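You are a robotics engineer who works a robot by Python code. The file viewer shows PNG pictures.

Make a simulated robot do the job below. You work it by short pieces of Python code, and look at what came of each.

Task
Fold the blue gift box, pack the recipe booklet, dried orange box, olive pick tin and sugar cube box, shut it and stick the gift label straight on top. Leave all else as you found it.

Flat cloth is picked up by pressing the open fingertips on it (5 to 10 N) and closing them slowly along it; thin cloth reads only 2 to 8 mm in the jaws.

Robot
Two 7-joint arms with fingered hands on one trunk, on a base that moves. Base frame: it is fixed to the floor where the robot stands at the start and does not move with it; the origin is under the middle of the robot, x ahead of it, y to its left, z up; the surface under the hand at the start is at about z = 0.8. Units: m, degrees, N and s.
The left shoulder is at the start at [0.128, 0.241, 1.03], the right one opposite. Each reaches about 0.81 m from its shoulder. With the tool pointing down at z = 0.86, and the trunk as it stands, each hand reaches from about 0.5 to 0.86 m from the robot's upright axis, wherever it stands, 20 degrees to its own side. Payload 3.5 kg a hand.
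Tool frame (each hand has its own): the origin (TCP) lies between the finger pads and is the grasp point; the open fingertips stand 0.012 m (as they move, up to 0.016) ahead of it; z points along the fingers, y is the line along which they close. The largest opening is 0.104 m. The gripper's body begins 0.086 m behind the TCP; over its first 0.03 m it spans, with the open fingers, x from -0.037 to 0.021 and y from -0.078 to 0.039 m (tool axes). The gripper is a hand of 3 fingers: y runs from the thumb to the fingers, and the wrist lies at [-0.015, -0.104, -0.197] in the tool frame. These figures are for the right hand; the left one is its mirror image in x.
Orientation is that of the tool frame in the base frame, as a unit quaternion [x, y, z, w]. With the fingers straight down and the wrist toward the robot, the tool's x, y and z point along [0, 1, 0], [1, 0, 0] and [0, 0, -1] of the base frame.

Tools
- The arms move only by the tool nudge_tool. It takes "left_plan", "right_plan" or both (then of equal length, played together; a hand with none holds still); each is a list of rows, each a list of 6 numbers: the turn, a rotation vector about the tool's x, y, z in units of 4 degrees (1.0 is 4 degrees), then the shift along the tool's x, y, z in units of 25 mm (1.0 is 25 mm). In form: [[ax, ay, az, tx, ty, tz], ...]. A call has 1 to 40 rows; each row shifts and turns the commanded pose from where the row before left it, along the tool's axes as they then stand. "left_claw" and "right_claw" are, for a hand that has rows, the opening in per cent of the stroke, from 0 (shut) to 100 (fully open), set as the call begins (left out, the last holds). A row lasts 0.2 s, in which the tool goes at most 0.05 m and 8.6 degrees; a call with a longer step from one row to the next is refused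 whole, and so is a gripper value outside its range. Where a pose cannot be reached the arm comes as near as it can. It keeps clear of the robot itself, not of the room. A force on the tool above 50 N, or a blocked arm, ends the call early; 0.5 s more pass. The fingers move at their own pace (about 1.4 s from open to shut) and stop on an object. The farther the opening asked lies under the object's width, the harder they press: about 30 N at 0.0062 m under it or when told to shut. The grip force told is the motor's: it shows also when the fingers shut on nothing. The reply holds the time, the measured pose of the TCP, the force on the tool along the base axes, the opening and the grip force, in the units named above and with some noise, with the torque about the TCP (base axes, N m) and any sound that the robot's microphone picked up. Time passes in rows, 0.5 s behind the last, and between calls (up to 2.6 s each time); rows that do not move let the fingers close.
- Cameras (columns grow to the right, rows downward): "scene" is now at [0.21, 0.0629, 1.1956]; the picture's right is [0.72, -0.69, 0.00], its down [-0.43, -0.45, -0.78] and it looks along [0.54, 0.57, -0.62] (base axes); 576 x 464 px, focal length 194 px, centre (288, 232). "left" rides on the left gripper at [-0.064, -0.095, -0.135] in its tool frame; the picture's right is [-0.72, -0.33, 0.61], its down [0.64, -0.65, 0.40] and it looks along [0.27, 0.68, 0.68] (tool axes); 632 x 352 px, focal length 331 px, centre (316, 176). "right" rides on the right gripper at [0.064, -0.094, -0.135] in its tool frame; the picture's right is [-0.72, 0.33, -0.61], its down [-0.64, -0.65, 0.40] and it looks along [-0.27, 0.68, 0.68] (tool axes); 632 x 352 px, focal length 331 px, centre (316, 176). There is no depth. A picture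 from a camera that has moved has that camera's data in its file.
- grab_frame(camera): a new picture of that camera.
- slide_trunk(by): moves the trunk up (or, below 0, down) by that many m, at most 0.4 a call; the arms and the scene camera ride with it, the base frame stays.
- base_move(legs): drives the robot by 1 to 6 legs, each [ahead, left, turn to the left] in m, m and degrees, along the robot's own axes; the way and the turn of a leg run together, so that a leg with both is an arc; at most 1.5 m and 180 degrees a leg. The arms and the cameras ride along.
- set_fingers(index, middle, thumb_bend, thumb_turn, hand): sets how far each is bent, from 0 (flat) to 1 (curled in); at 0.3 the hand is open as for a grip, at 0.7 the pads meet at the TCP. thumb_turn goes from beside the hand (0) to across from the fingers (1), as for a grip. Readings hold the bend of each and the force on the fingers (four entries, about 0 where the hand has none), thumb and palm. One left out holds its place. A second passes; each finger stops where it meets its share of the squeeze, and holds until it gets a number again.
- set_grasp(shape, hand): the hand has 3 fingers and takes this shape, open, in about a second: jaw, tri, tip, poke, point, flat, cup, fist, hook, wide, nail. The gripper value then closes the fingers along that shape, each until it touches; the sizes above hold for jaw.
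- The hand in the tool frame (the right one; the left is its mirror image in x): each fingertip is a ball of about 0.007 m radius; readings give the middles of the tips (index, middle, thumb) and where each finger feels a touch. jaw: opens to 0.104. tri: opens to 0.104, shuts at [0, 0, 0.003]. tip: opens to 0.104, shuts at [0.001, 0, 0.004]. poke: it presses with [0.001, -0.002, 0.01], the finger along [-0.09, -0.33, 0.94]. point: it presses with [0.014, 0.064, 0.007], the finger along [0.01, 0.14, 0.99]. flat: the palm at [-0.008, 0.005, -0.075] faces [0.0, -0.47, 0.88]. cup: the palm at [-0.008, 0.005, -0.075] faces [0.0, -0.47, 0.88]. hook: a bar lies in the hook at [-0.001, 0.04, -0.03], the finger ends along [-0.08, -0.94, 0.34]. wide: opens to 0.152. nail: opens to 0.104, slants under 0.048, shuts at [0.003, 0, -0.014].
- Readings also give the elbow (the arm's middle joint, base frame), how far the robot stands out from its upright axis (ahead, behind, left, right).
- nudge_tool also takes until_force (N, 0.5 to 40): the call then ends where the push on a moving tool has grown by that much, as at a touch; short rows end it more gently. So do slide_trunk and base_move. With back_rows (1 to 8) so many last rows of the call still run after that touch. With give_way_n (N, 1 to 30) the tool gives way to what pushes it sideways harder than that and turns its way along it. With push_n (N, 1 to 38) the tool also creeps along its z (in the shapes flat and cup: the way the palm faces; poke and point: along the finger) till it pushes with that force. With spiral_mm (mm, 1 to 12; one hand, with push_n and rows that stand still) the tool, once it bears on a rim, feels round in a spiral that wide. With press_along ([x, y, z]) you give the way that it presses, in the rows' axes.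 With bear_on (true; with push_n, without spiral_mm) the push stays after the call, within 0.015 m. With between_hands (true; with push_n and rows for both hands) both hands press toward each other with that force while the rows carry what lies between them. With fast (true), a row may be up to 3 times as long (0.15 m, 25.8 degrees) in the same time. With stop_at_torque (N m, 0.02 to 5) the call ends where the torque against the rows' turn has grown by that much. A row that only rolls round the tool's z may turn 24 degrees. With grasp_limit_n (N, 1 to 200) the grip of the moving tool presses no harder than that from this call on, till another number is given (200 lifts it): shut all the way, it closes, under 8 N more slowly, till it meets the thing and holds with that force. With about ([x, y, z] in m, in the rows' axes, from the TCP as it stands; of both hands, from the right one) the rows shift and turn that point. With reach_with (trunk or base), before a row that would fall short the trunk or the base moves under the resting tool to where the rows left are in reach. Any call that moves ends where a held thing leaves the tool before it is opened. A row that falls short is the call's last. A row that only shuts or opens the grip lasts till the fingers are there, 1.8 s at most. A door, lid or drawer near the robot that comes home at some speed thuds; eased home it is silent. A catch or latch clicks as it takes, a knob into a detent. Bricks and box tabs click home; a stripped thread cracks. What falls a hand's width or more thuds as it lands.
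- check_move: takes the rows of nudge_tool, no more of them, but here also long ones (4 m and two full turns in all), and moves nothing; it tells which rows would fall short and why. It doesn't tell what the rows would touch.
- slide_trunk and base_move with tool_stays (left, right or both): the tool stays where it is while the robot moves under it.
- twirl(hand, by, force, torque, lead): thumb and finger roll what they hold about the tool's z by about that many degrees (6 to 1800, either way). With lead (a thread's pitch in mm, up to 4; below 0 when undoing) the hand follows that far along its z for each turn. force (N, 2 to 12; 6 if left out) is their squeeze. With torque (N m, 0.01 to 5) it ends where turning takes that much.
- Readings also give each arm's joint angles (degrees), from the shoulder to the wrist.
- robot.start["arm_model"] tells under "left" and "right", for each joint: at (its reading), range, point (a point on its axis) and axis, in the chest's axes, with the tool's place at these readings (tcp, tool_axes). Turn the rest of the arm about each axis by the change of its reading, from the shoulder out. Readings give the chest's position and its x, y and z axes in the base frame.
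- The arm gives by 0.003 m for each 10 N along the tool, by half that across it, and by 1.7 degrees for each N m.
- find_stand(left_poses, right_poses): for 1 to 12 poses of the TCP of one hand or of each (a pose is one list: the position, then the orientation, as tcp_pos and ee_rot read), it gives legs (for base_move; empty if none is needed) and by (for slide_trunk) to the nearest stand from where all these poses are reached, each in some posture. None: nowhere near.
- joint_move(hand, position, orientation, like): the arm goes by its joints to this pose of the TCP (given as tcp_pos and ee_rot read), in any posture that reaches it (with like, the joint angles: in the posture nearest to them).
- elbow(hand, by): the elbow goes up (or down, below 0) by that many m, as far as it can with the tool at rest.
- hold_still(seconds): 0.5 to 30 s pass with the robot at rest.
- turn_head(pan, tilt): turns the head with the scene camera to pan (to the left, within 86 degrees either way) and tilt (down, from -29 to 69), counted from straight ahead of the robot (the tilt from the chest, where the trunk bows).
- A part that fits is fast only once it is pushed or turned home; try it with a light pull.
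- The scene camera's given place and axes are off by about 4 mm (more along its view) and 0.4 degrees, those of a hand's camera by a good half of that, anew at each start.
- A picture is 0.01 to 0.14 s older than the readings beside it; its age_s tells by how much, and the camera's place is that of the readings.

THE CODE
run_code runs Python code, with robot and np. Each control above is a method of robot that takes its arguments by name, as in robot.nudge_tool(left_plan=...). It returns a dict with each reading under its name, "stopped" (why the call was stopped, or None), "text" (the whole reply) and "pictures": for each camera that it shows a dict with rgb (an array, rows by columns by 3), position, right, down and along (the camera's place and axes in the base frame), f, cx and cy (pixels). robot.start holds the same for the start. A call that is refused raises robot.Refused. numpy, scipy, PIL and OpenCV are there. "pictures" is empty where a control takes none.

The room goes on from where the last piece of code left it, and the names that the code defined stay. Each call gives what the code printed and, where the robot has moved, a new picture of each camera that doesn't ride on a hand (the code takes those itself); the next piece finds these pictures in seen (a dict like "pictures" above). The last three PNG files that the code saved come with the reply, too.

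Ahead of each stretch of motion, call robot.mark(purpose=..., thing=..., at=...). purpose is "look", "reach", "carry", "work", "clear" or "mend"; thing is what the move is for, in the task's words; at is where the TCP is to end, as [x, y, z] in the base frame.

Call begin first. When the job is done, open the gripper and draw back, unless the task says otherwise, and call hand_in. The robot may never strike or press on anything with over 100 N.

Request:
begin()

```text
The code runs in /workdir/runs/start0.
time_s: 0.0
left_tcp_pos: [0.3483, 0.4734, 1.0532]
left_ee_rot: [0.707, 0.707, -0.001, 0.001]
left_ft_force: [0.0, 0.0, -0.2]
left_torque: [0.03, -0.02, -0.04]
left_gripper_width: 0.1037
left_gripper_force: 0.0
left_shape: jaw
left_bend: [0.3, 0.3, 0.3, 0.97]
left_finger forces: [0.0, 0.0, 0.1, 0.0, 0.1, 0.0]
left_fingertips: [[-0.0063, 0.0577, 0.0029], [0.0111, 0.0585, 0.0034], [0.0002, -0.0582, 0.0016]]
left_joint angles: [-4.5, 79.8, 85.1, 117.2, 97.4, -115.2, 18.8]
left_elbow: [0.1216, 0.5406, 1.005]
right_tcp_pos: [0.4343, 0.0722, 1.0972]
right_ee_rot: [0.707, 0.707, 0.0, 0.001]
right_ft_force: [0.0, 1.0, -0.4]
right_torque: [0.0, 0.0, 0.01]
right_gripper_width: 0.1037
right_gripper_force: 0.1
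right_shape: jaw
right_bend: [0.3, 0.3, 0.3, 0.97]
right_finger forces: [0.0, 0.1, 0.0, 0.0, 0.0, 0.0]
right_fingertips: [[0.0061, 0.0578, 0.003], [-0.0111, 0.0591, 0.0043], [0.0, -0.0587, 0.0021]]
right_joint angles: [138.8, -2.7, -66.8, 91.5, -95.6, 113.5, -88.1]
right_elbow: [0.3784, -0.199, 1.1958]
trunk travel left (down, up): [-0.13, 0.624]
robot x, y, heading: [-0.0012, -0.0013, 0.2]
stands out: [0.51, 0.24, 0.6, 0.299]
chest position: [0.1085, 0.0005, 1.0361]
chest axes: [[0.9533, 0.0, -0.3021], [0.0, 1.0, 0.0], [0.3021, 0.0, 0.9533]]
head pan, tilt: [46.4, 38.6]
at 0 s; pictures: scene
```

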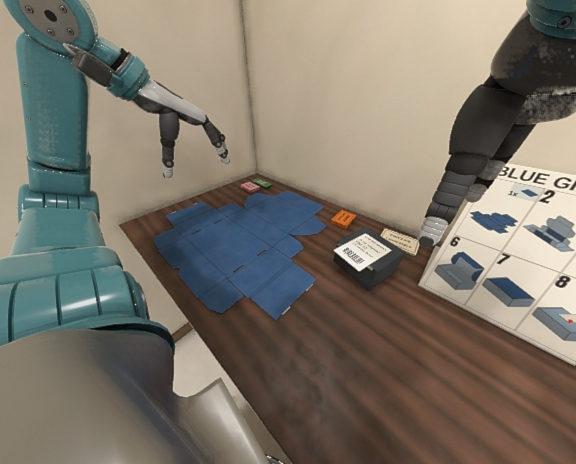

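```python
from PIL import Image
import cv2, json
print(robot.start.keys())
for k,v in robot.start.items():
    if k not in ('pictures','text'): print(k, v)
def save(p,name,scale=2):
    im=Image.fromarray(np.asarray(p['rgb']).astype(np.uint8))
    im=im.resize((im.width*scale,im.height*scale),Image.LANCZOS)
    im.save(name)
P={}
for c in ['scene','left','right']:
    r=robot.grab_frame(camera=c)
    print(r.keys())
    p=r['pictures'][c]; P[c]=p
    print(c,{k:v for k,v in p.items() if k!='rgb'})
    save(p,c+'.png',2)
```

```text
dict_keys(['stopped', 'text', 'time_s', 'left_tcp_pos', 'left_ee_rot', 'left_ft_force', 'left_torque', 'left_gripper_width', 'left_gripper_force', 'left_shape', 'left_bend', 'left_finger forces', 'left_fingertips', 'left_joint angles', 'left_elbow', 'right_tcp_pos', 'right_ee_rot', 'right_ft_force', 'right_torque', 'right_gripper_width', 'right_gripper_force', 'right_shape', 'right_bend', 'right_finger forces', 'right_fingertips', 'right_joint angles', 'right_elbow', 'trunk travel left (down, up)', 'robot x, y, heading', 'stands out', 'chest position', 'chest axes', 'head pan, tilt', 'pictures', 'arm_model'])
stopped None
time_s 0.0
left_tcp_pos [0.3483, 0.4734, 1.0532]
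left_ee_rot [0.707, 0.707, -0.001, 0.001]
left_ft_force [0.0, 0.0, -0.2]
left_torque [0.03, -0.02, -0.04]
left_gripper_width 0.1037
left_gripper_force 0.0
left_shape jaw
left_bend [0.3, 0.3, 0.3, 0.97]
left_finger forces [0.0, 0.0, 0.1, 0.0, 0.1, 0.0]
left_fingertips [[-0.0063, 0.0577, 0.0029], [0.0111, 0.0585, 0.0034], [0.0002, -0.0582, 0.0016]]
left_joint angles [-4.5, 79.8, 85.1, 117.2, 97.4, -115.2, 18.8]
left_elbow [0.1216, 0.5406, 1.005]
right_tcp_pos [0.4343, 0.0722, 1.0972]
right_ee_rot [0.707, 0.707, 0.0, 0.001]
right_ft_force [0.0, 1.0, -0.4]
right_torque [0.0, 0.0, 0.01]
right_gripper_width 0.1037
right_gripper_force 0.1
right_shape jaw
right_bend [0.3, 0.3, 0.3, 0.97]
right_finger forces [0.0, 0.1, 0.0, 0.0, 0.0, 0.0]
right_fingertips [[0.0061, 0.0578, 0.003], [-0.0111, 0.0591, 0.0043], [0.0, -0.0587, 0.0021]]
right_joint angles [138.8, -2.7, -66.8, 91.5, -95.6, 113.5, -88.1]
right_elbow [0.3784, -0.199, 1.1958]
trunk travel left (down, up) [-0.13, 0.624]
robot x, y, heading [-0.0012, -0.0013, 0.2]
stands out [0.51, 0.24, 0.6, 0.299]
chest position [0.1085, 0.0005, 1.0361]
chest axes [[0.9533, 0.0, -0.3021], [0.0, 1.0, 0.0], [0.3021, 0.0, 0.9533]]
head pan, tilt [46.4, 38.6]
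arm_model {'left': {'at': [-4.5, 79.79, 85.14, 117.17, 97.35, -115.17, 18.84], 'range': [[-66.0, 170.0], [-23.0, 147.0], [-147.0, 147.0], [2.0, 144.0], [-164.0, 164.0], [-115.0, 115.0], [-172.0, 172.0]], 'point': [[0.02, 0.1735, 0.0], [0.02, 0.2405, 0.0], [0.0187, 0.3296, -0.016], [0.0204, 0.5424, -0.0254], [0.0356, 0.5439, 0.067], [0.0639, 0.4885, 0.2458], [0.1088, 0.4885, 0.2139]], 'axis': [[0.0, -1.0, 0.0], [0.9969, 0.0, -0.0784], [0.0139, -0.9842, 0.1767], [0.9868, -0.015, -0.1612], [-0.1499, 0.2923, -0.9445], [-0.1871, -0.9464, -0.2632], [-0.8149, -0.0001, 0.5795]], 'slides': [False, False, False, False, False, False, False], 'tcp': [0.2231, 0.4734, 0.0893], 'tool_axes': [[-0.0001, 1.0, 0.0], [0.9533, 0.0001, 0.3021], [0.3021, 0.0001, -0.9533]]}, 'right': {'at': [138.81, -2.7, -66.82, 91.5, -95.61, 113.46, -88.13], 'range': [[-66.0, 170.0], [-23.0, 147.0], [-147.0, 147.0], [2.0, 144.0], [-164.0, 164.0], [-115.0, 115.0], [-172.0, 172.0]], 'point': [[0.02, -0.1735, 0.0], [0.02, -0.2405, 0.0], [0.0795, -0.2363, 0.068], [0.2091, -0.1999, 0.2332], [0.1973, -0.1162, 0.2734], [0.1326, 0.0573, 0.3126], [0.1774, 0.0573, 0.2807]], 'axis': [[0.0, -1.0, 0.0], [0.7525, 0.0, -0.6586], [0.6579, 0.0471, 0.7517], [-0.6796, -0.3931, 0.6194], [-0.3418, 0.9167, 0.2069], [-0.5796, -0.0323, -0.8143], [0.8147, 0.0003, -0.5799]], 'slides': [False, False, False, False, False, False, False], 'tcp': [0.2917, 0.0725, 0.156], 'tool_axes': [[-0.0001, 1.0, 0.0004], [0.9534, -0.0001, 0.3017], [0.3017, 0.0004, -0.9534]]}}
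dict_keys(['stopped', 'text', 'taken', 'pictures'])
scene {'position': array([0.21  , 0.0629, 1.1956]), 'right': array([ 0.7237, -0.6901,  0.    ]), 'down': array([-0.4308, -0.4518, -0.7813]), 'along': array([ 0.5391,  0.5654, -0.6242]), 'f': 194.4, 'cx': 288.0, 'cy': 232.0, 'age_s': 0.027}
dict_keys(['stopped', 'text', 'taken', 'pictures'])
left {'position': array([0.2534, 0.4096, 1.1888]), 'right': array([-0.3261, -0.7186, -0.6142]), 'down': array([-0.6535,  0.6408, -0.4028]), 'along': array([ 0.683 ,  0.27  , -0.6787]), 'f': 330.8, 'cx': 316.0, 'cy': 176.0, 'age_s': 0.037}
dict_keys(['stopped', 'text', 'taken', 'pictures'])
right {'position': array([0.3395, 0.1374, 1.2317]), 'right': array([ 0.3257, -0.7202,  0.6126]), 'down': array([-0.654 , -0.6395, -0.4042]), 'along': array([ 0.6829, -0.269 , -0.6793]), 'f': 330.8, 'cx': 316.0, 'cy': 176.0, 'age_s': 0.035}
at 0 s; pictures: scene.png, left.png, right.png
```

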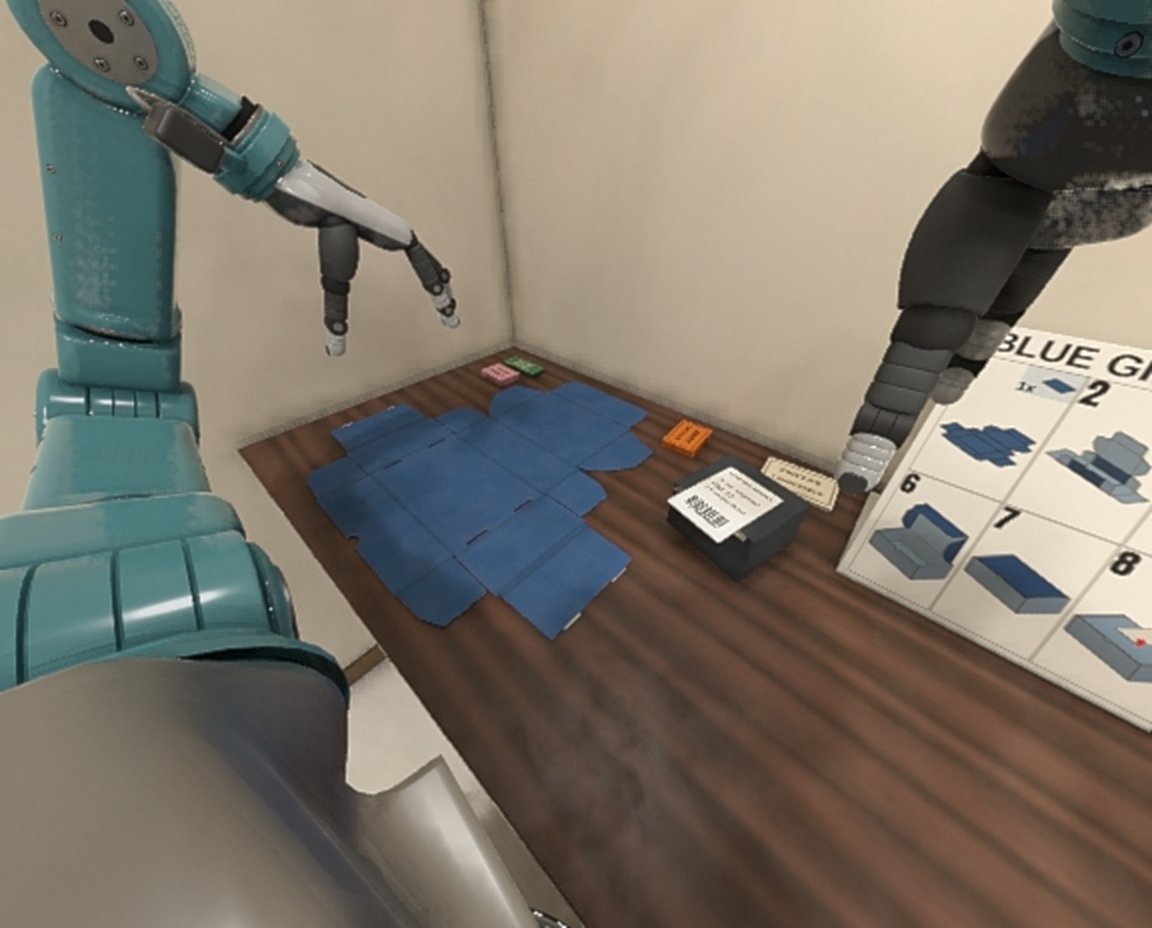

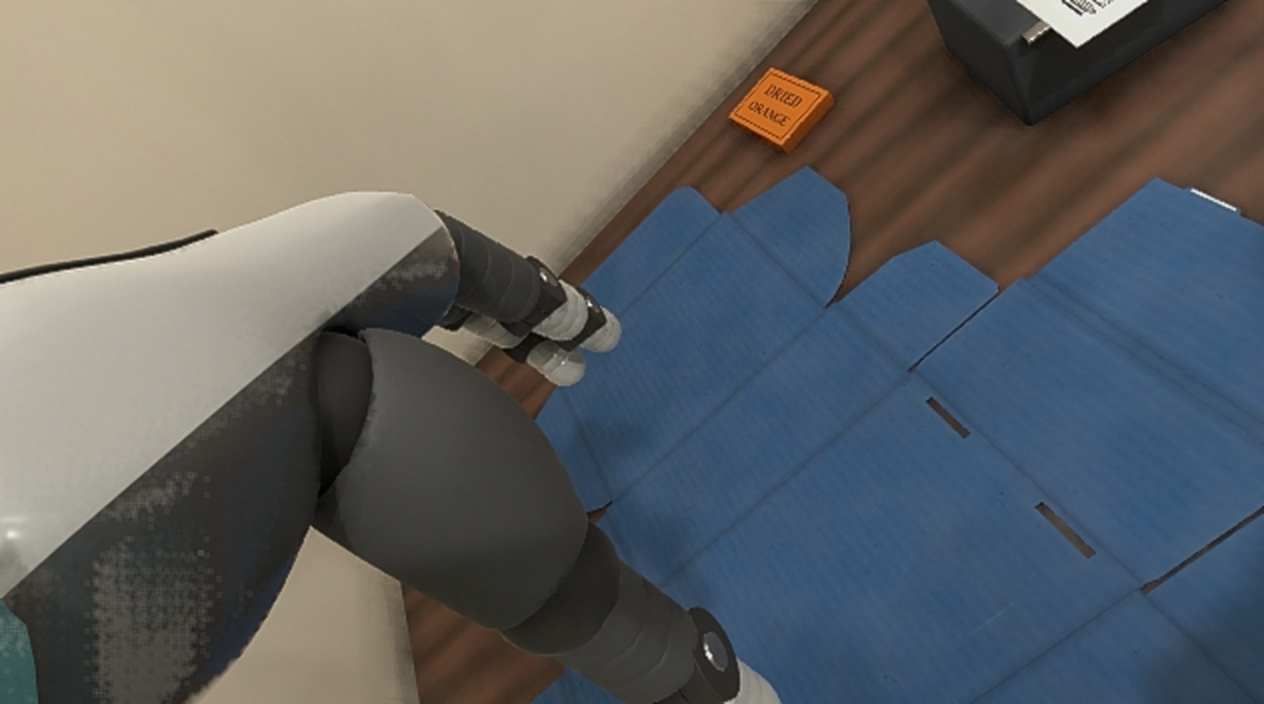

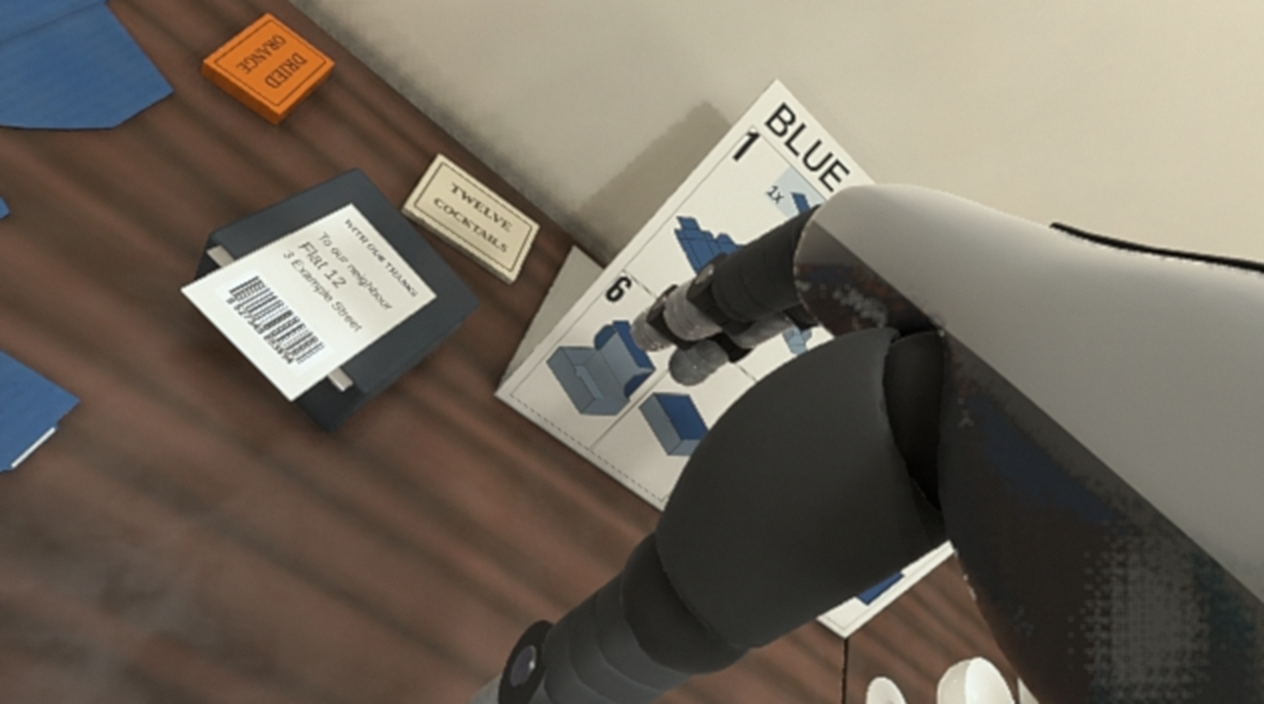

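```python
def ray(p,u,v):
    d=p['along']+p['right']*(u-p['cx'])/p['f']+p['down']*(v-p['cy'])/p['f']
    return d/np.linalg.norm(d)
def hit(p,u,v,z=0.8):
    d=ray(p,u,v); o=np.array(p['position']); return o+d*(z-o[2])/d[2]
def proj(p,X):
    X=np.asarray(X,float); d=X-p['position']; 
    zc=d@p['along']
    return np.stack([p['cx']+p['f']*(d@p['right'])/zc, p['cy']+p['f']*(d@p['down'])/zc],-1)
def ortho(p,x0,x1,y0,y1,z=0.8,res=0.001,grid=0.05):
    # image up = +x, left = +y
    xs=np.arange(x1,x0,-res); ys=np.arange(y1,y0,-res)
    X,Y=np.meshgrid(xs,ys,indexing='ij')
    Pw=np.stack([X,Y,np.full_like(X,z)],-1)
    uv=proj(p,Pw).astype(np.float32)
    zc=(Pw-p['position'])@p['along']
    uv[zc<=0]=-1000
    im=cv2.remap(np.asarray(p['rgb']).astype(np.uint8),uv[...,0]-0.5,uv[...,1]-0.5,cv2.INTER_CUBIC)
    im=np.ascontiguousarray(im)
    if grid:
        for x in np.arange(np.ceil(x0/grid)*grid,x1,grid):
            r=int(round((x1-x)/res)); cv2.line(im,(0,r),(8,r),(255,255,0),1); cv2.putText(im,'%.2f'%x,(10,r+4),0,0.4,(255,255,0),1)
            for y in np.arange(np.ceil(y0/grid)*grid,y1,grid):
                c=int(round((y1-y)/res)); cv2.drawMarker(im,(c,r),(255,255,0),cv2.MARKER_CROSS,5,1)
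        for y in np.arange(np.ceil(y0/grid)*grid,y1,grid):
            c=int(round((y1-y)/res)); cv2.putText(im,'%.2f'%y,(c-14,12),0,0.4,(255,255,0),1)
    return im
Image.fromarray(ortho(P['scene'],0.2,1.0,-0.1,1.1)).save('o1.png')
robot.mark(purpose='look',thing='instruction sheet',at=[0.4343,0.0722,1.0972])
r=robot.turn_head(pan=-8,tilt=25)
print(r['text'])
p=robot.grab_frame(camera='scene')['pictures']['scene']; P['s2']=p
save(p,'scene.png',2)
```

```text
time_s: 1.6
left_tcp_pos: [0.3483, 0.4735, 1.0531]
left_ee_rot: [0.707, 0.707, -0.001, 0.001]
left_ft_force: [-0.5, 0.6, 1.1]
left_torque: [0.0, 0.01, 0.0]
left_gripper_width: 0.1037
left_gripper_force: 0.1
left_shape: jaw
left_bend: [0.3, 0.3, 0.3, 0.97]
left_finger forces: [0.1, 0.0, 0.0, 0.0, 0.0, 0.0]
left_fingertips: [[-0.0063, 0.0577, 0.0029], [0.0111, 0.0585, 0.0034], [0.0002, -0.0582, 0.0016]]
left_joint angles: [-4.5, 79.8, 85.1, 117.2, 97.3, -115.2, 18.8]
left_elbow: [0.1216, 0.5406, 1.005]
right_tcp_pos: [0.4343, 0.0722, 1.0972]
right_ee_rot: [0.707, 0.707, 0.0, 0.001]
right_ft_force: [0.2, 0.3, 0.3]
right_torque: [-0.01, -0.04, -0.02]
right_gripper_width: 0.1037
right_gripper_force: 0.0
right_shape: jaw
right_bend: [0.3, 0.3, 0.3, 0.97]
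right_finger forces: [0.0, 0.1, 0.0, 0.0, 0.0, 0.0]
right_fingertips: [[0.0061, 0.0578, 0.003], [-0.0111, 0.0591, 0.0043], [0.0, -0.0587, 0.0021]]
right_joint angles: [138.8, -2.7, -66.8, 91.5, -95.6, 113.5, -88.1]
right_elbow: [0.3784, -0.199, 1.1958]
trunk travel left (down, up): [-0.13, 0.624]
robot x, y, heading: [-0.0012, -0.0013, 0.2]
stands out: [0.51, 0.24, 0.6, 0.299]
chest position: [0.1085, 0.0005, 1.0361]
chest axes: [[0.9533, 0.0, -0.3021], [0.0, 1.0, 0.0], [0.3021, 0.0, 0.9533]]
head pan, tilt: [-7.9, 25.0]
at 2 s; pictures: scene, o1.png, scene.png
```

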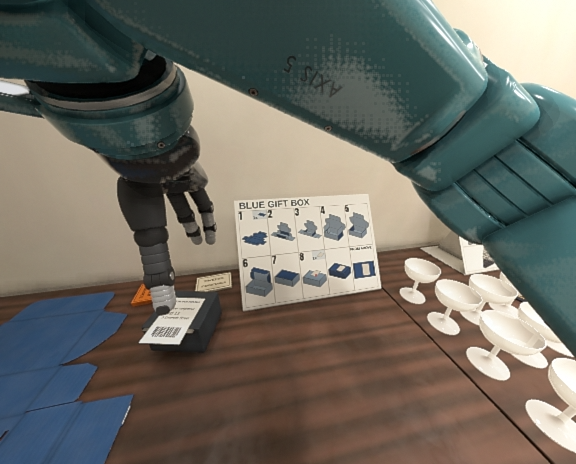

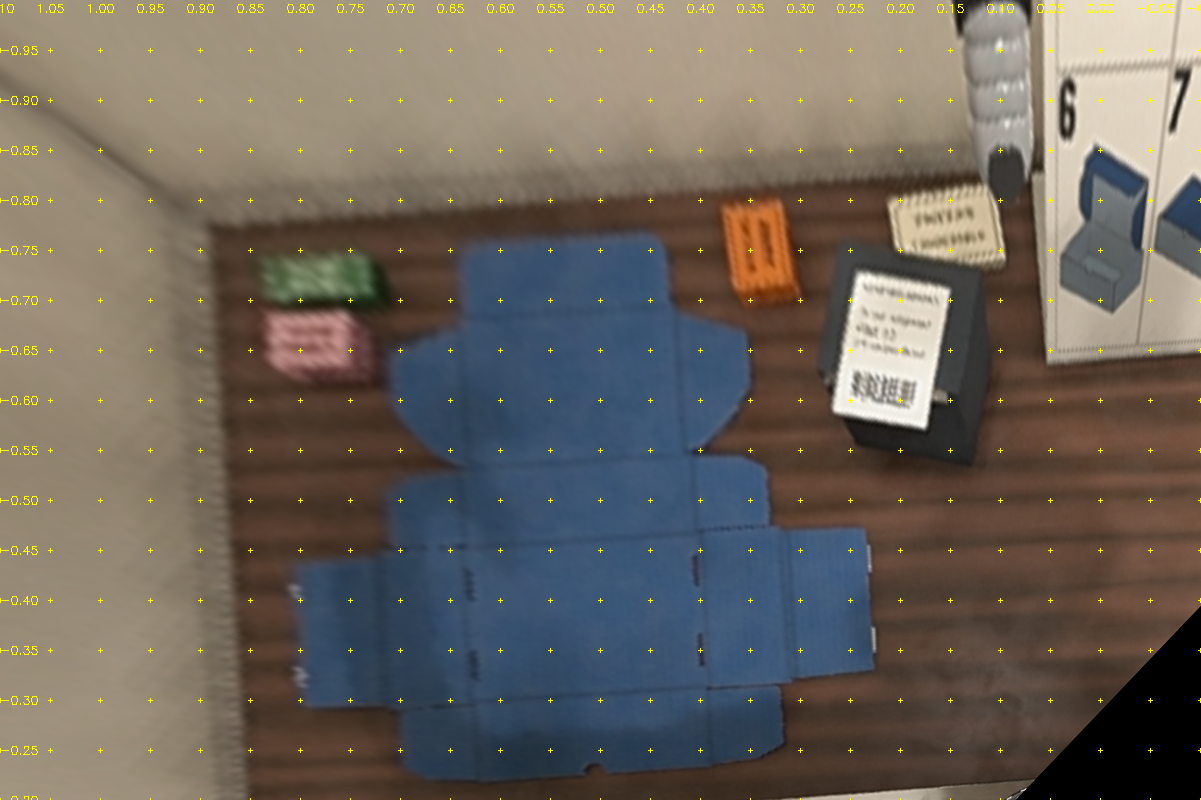

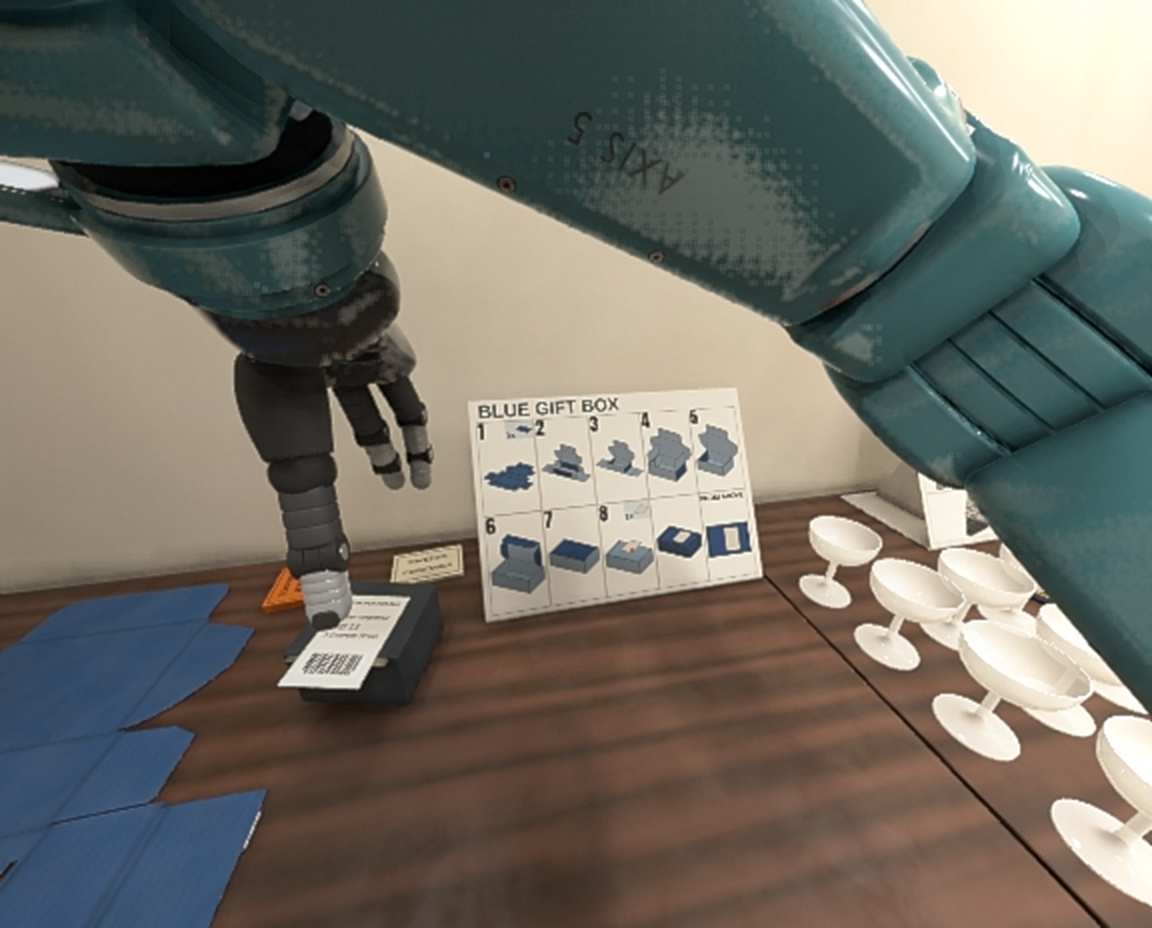

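```python
def avg(c,n=8):
    ps=[robot.grab_frame(camera=c)['pictures'][c] for _ in range(n)]
    p=dict(ps[-1]); p['rgb']=np.mean([np.asarray(q['rgb'],float) for q in ps],0).round().astype(np.uint8)
    return p
p=avg('scene',12); P['s2']=p
src=np.float32([[469,402],[737,389],[762,577],[486,621]])/2
dst=np.float32([[0,0],[1500,0],[1500,1000],[0,1000]])
H=cv2.getPerspectiveTransform(src-0.5,dst)
Image.fromarray(cv2.warpPerspective(p['rgb'],H,(1500,1000),flags=cv2.INTER_LANCZOS4)).save('sheet.png')
q=avg('right',8); P['right']=q
Image.fromarray(q['rgb'][20:280,230:480]).resize((1250,1300),Image.LANCZOS).save('r.png')
print(robot.grab_frame(camera='scene')['text'])
```

```text
taken
at 2 s; pictures: sheet.png, r.png
```

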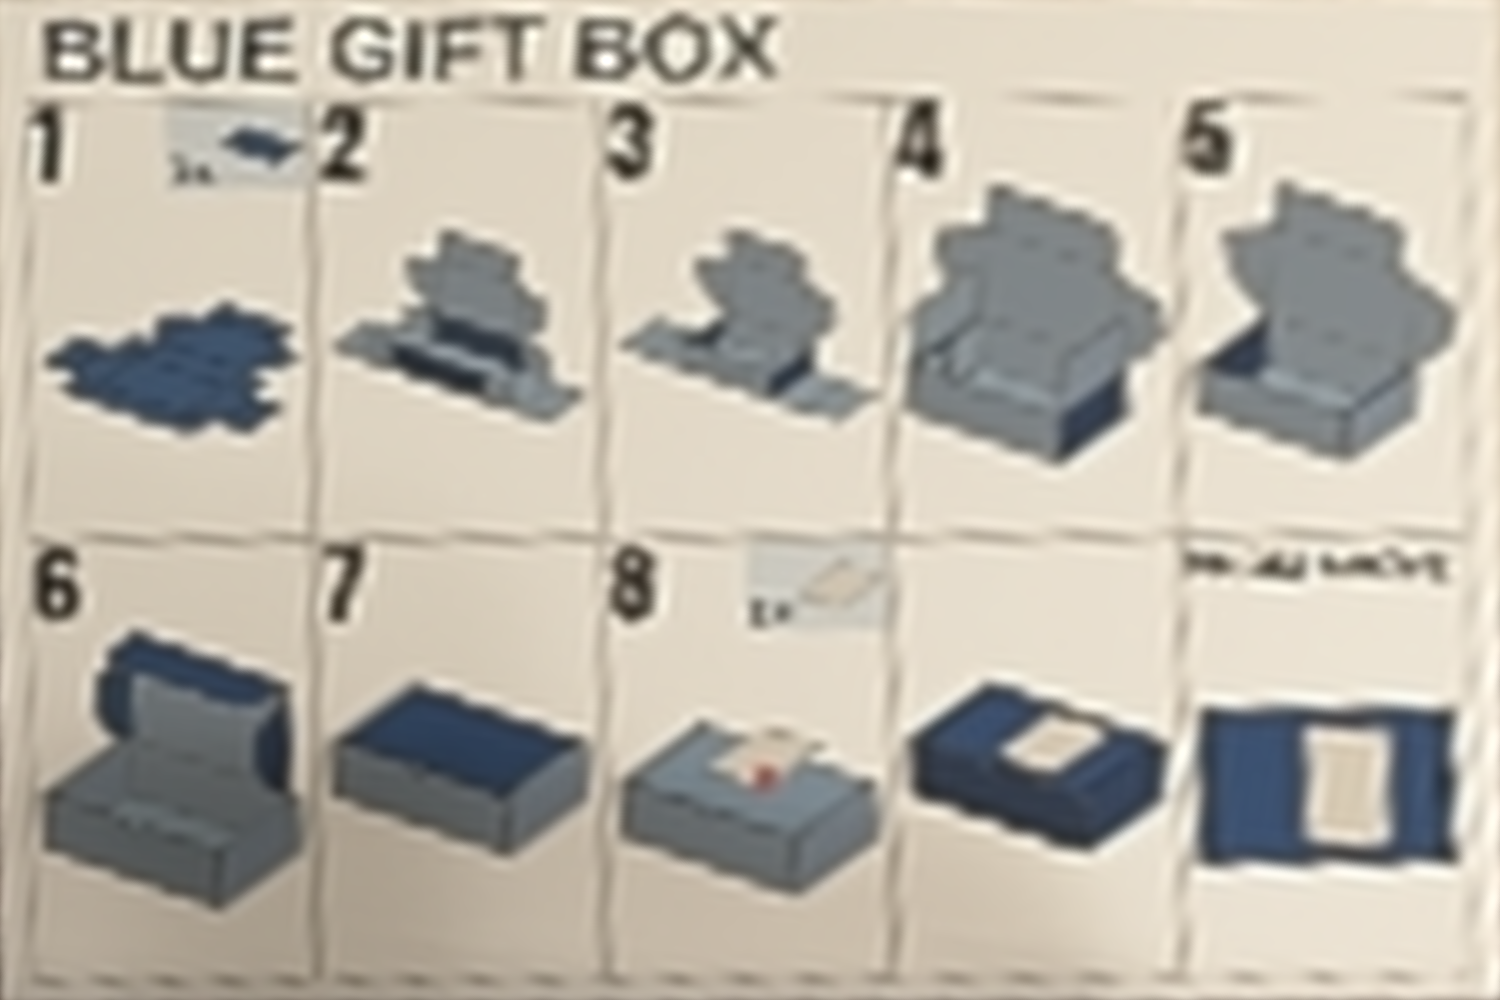

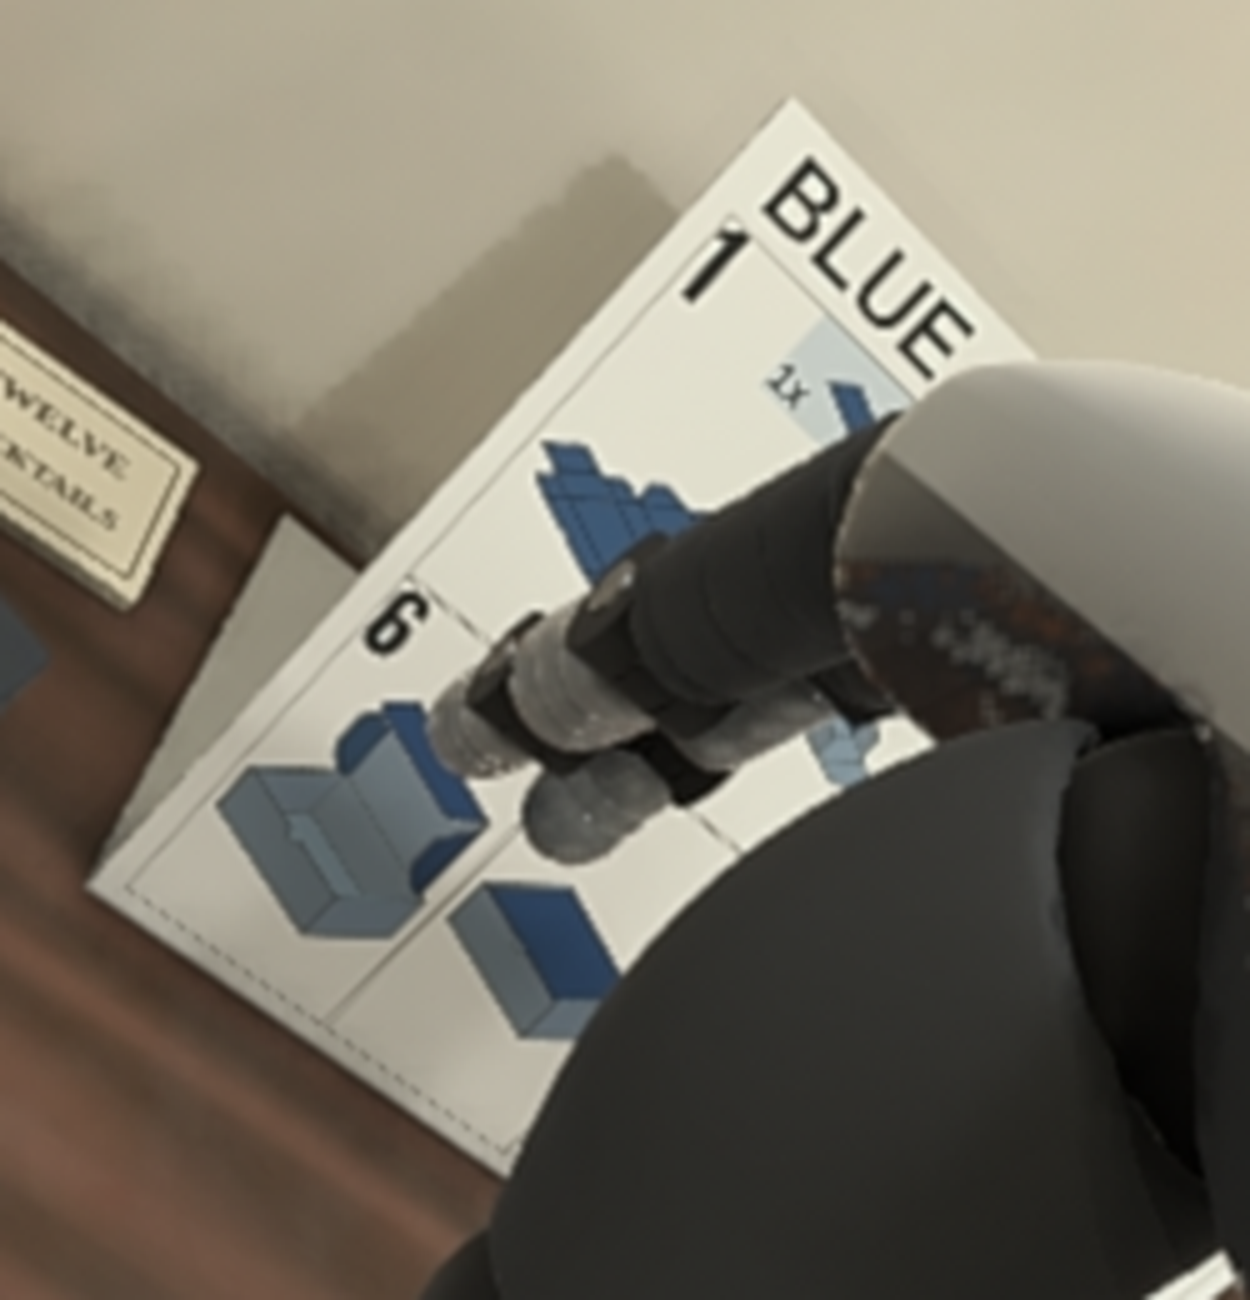

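```python
import os
print(os.cpu_count())
P['left']=avg('left',10)
Image.fromarray(ortho(P['left'],0.25,0.85,0.15,0.75,res=0.0005)).save('o1.png')
Image.fromarray(ortho(P['s2'],0.2,0.85,-0.7,0.6,res=0.001)).save('o2.png')
Image.fromarray(P['scene']['rgb'][165:330,110:370]).resize((260*6,165*6),Image.LANCZOS).save('z.png')
```

```text
2
at 2 s; pictures: o1.png, o2.png, z.png
```

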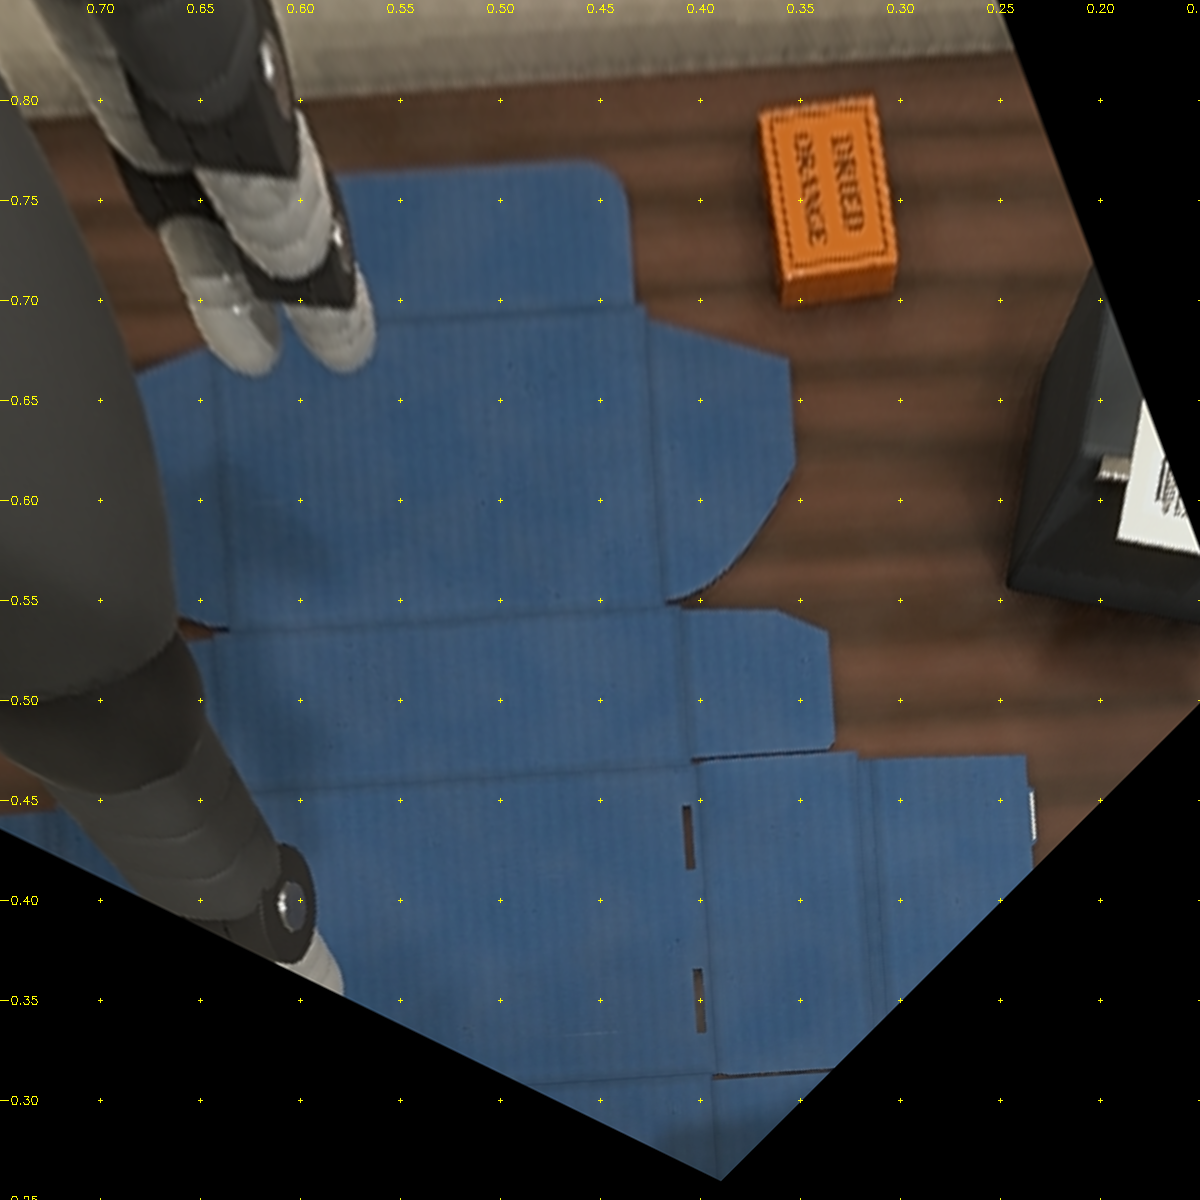

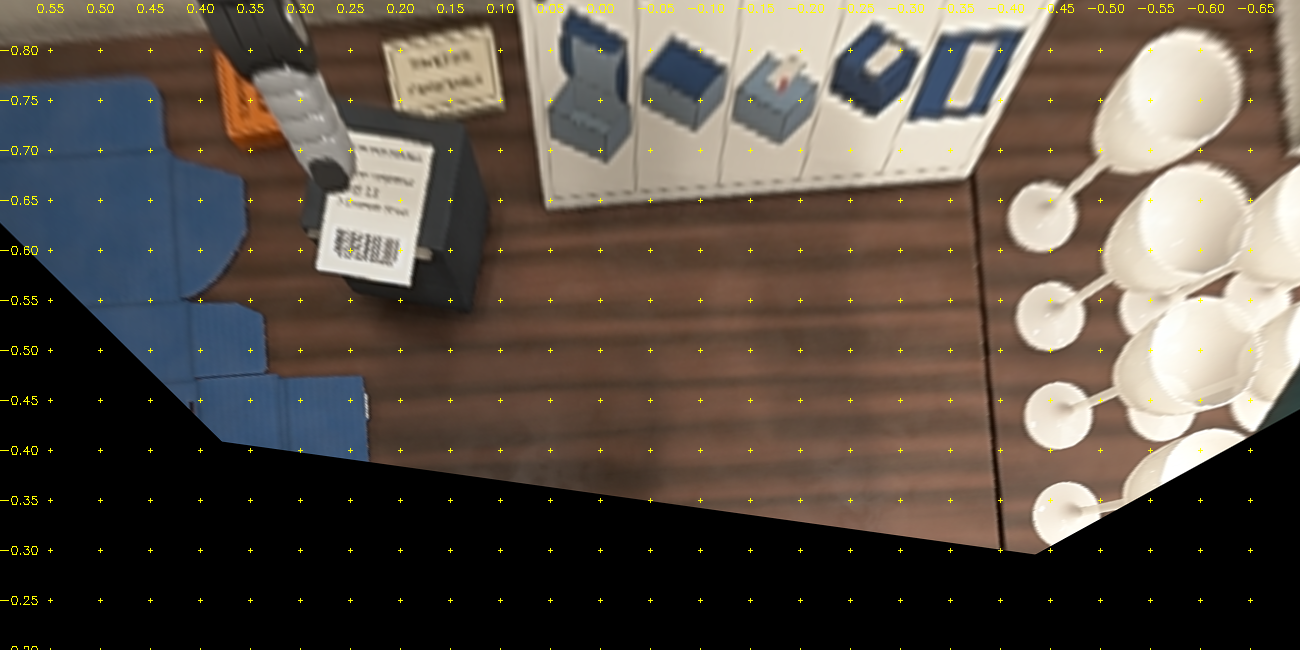

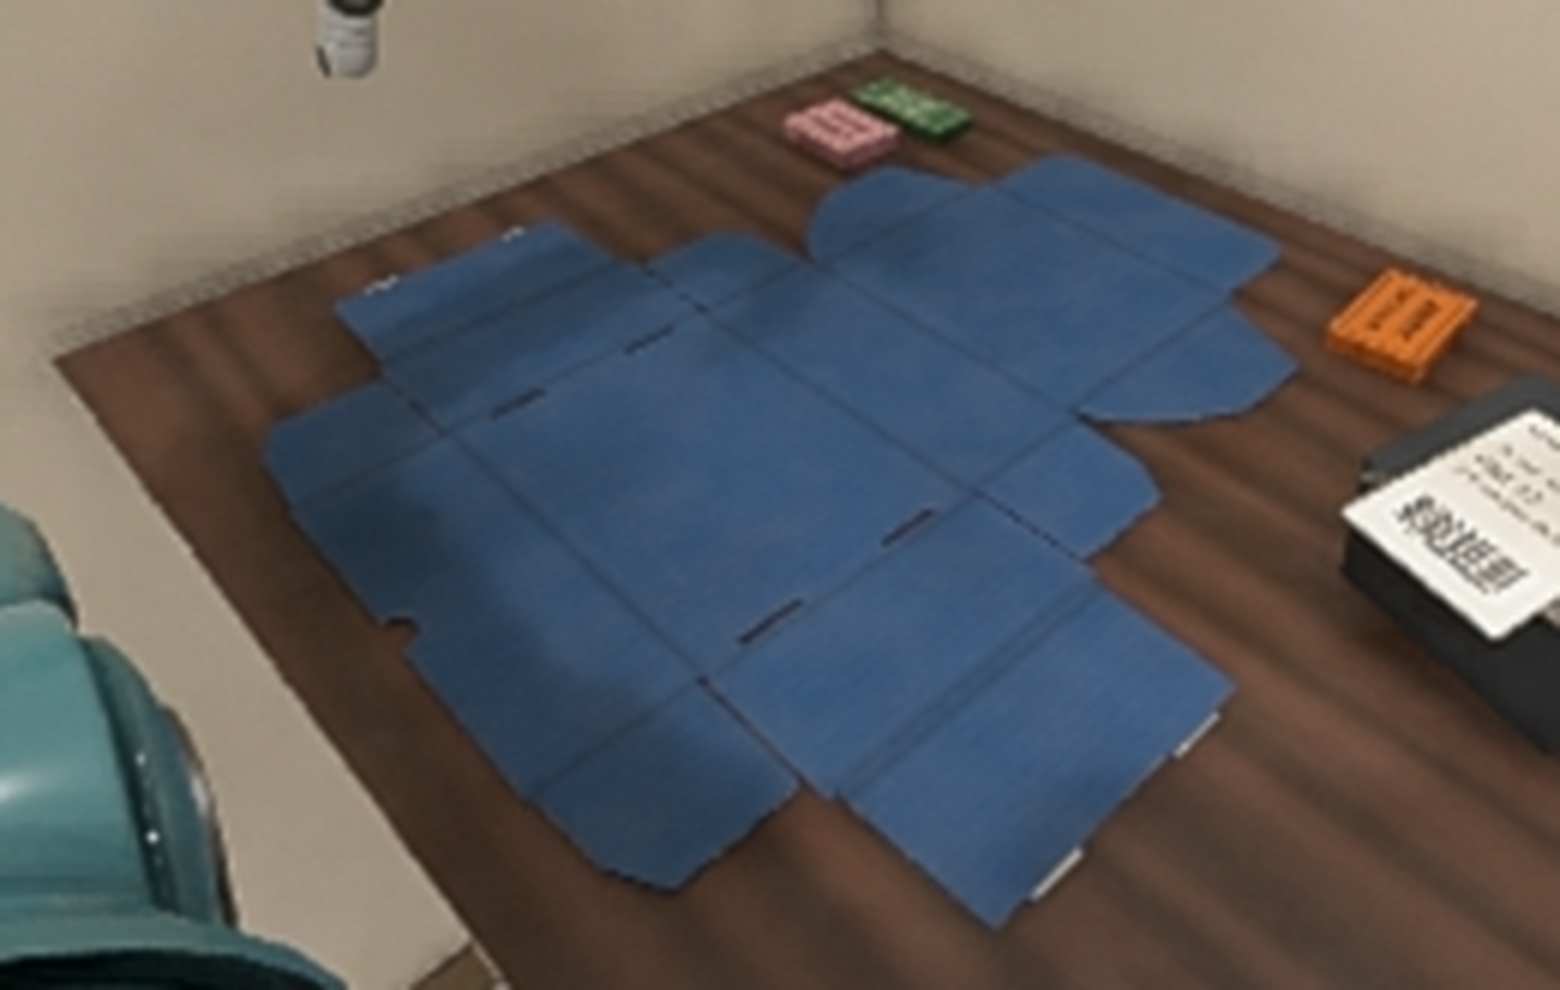

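```python
from scipy.spatial.transform import Rotation as Ro, Slerp
from scipy.optimize import least_squares
AM=robot.start['arm_model']
def fk_chest(hand,q):
    m=AM[hand]; R=np.eye(3); t=np.zeros(3); pts=[]
    for i in range(7):
        p=np.array(m['point'][i]); a=np.array(m['axis'][i]); a=a/np.linalg.norm(a)
        pts.append(R@p+t)
        Ri=Ro.from_rotvec(a*np.radians(q[i]-m['at'][i])).as_matrix()
        t=t+R@(p-Ri@p); R=R@Ri
    return R@np.array(m['tcp'])+t, R@np.array(m['tool_axes']).T, np.array(pts)
def chest(r): return np.array(r['chest position']), np.array(r['chest axes']).T
def fk(hand,q,C):
    p,R,pts=fk_chest(hand,q); return C[0]+C[1]@p, C[1]@R, C[0]+pts@C[1].T
S=r
for h in ['left','right']:
    p,R,pts=fk(h,S[h+'_joint angles'],chest(S)); print(p,S[h+'_tcp_pos']); print(np.round(R,2)); print(np.round(pts,3))
    print(np.round(fk_chest(h,np.zeros(7))[2],3))
a=Image.fromarray(P['s2']['rgb'][170:330,120:240]).resize((720,960),Image.LANCZOS)
b=Image.fromarray(P['left']['rgb'][110:210,220:330]).resize((770,700),Image.LANCZOS)
im=Image.new('RGB',(1500,960)); im.paste(a,(0,0)); im.paste(b,(725,0)); im.save('z.png')
Image.fromarray(P['left']['rgb'][70:310,440:632]).resize((192*6,240*6),Image.LANCZOS).save('z2.png')
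```

```text
[0.34815721 0.4739947  1.05363698] [0.3483, 0.4735, 1.0531]
[[ 0.  1. -0.]
 [ 1. -0.  0.]
 [ 0. -0. -1.]]
[[0.128 0.174 1.03 ]
 [0.128 0.241 1.03 ]
 [0.121 0.33  1.015]
 [0.12  0.543 1.006]
 [0.163 0.544 1.089]
 [0.244 0.489 1.251]
 [0.277 0.489 1.207]]
[[ 0.02   0.174  0.   ]
 [ 0.02   0.24   0.   ]
 [ 0.02   0.24  -0.091]
 [ 0.049  0.241 -0.302]
 [ 0.02   0.24  -0.391]
 [ 0.02   0.24  -0.58 ]
 [ 0.02   0.24  -0.635]]
[0.43364616 0.07289653 1.09670839] [0.4343, 0.0722, 1.0972]
[[ 0.  1. -0.]
 [ 1. -0.  0.]
 [ 0. -0. -1.]]
[[ 0.128 -0.173  1.03 ]
 [ 0.128 -0.24   1.03 ]
 [ 0.205 -0.236  1.077]
 [ 0.378 -0.199  1.195]
 [ 0.379 -0.116  1.237]
 [ 0.329  0.058  1.294]
 [ 0.362  0.058  1.25 ]]
[[ 0.02  -0.174  0.   ]
 [ 0.02  -0.24   0.   ]
 [ 0.02  -0.241 -0.09 ]
 [ 0.049 -0.241 -0.302]
 [ 0.02  -0.241 -0.391]
 [ 0.02  -0.241 -0.58 ]
 [ 0.02  -0.241 -0.635]]
at 2 s; pictures: z.png, z2.png
```

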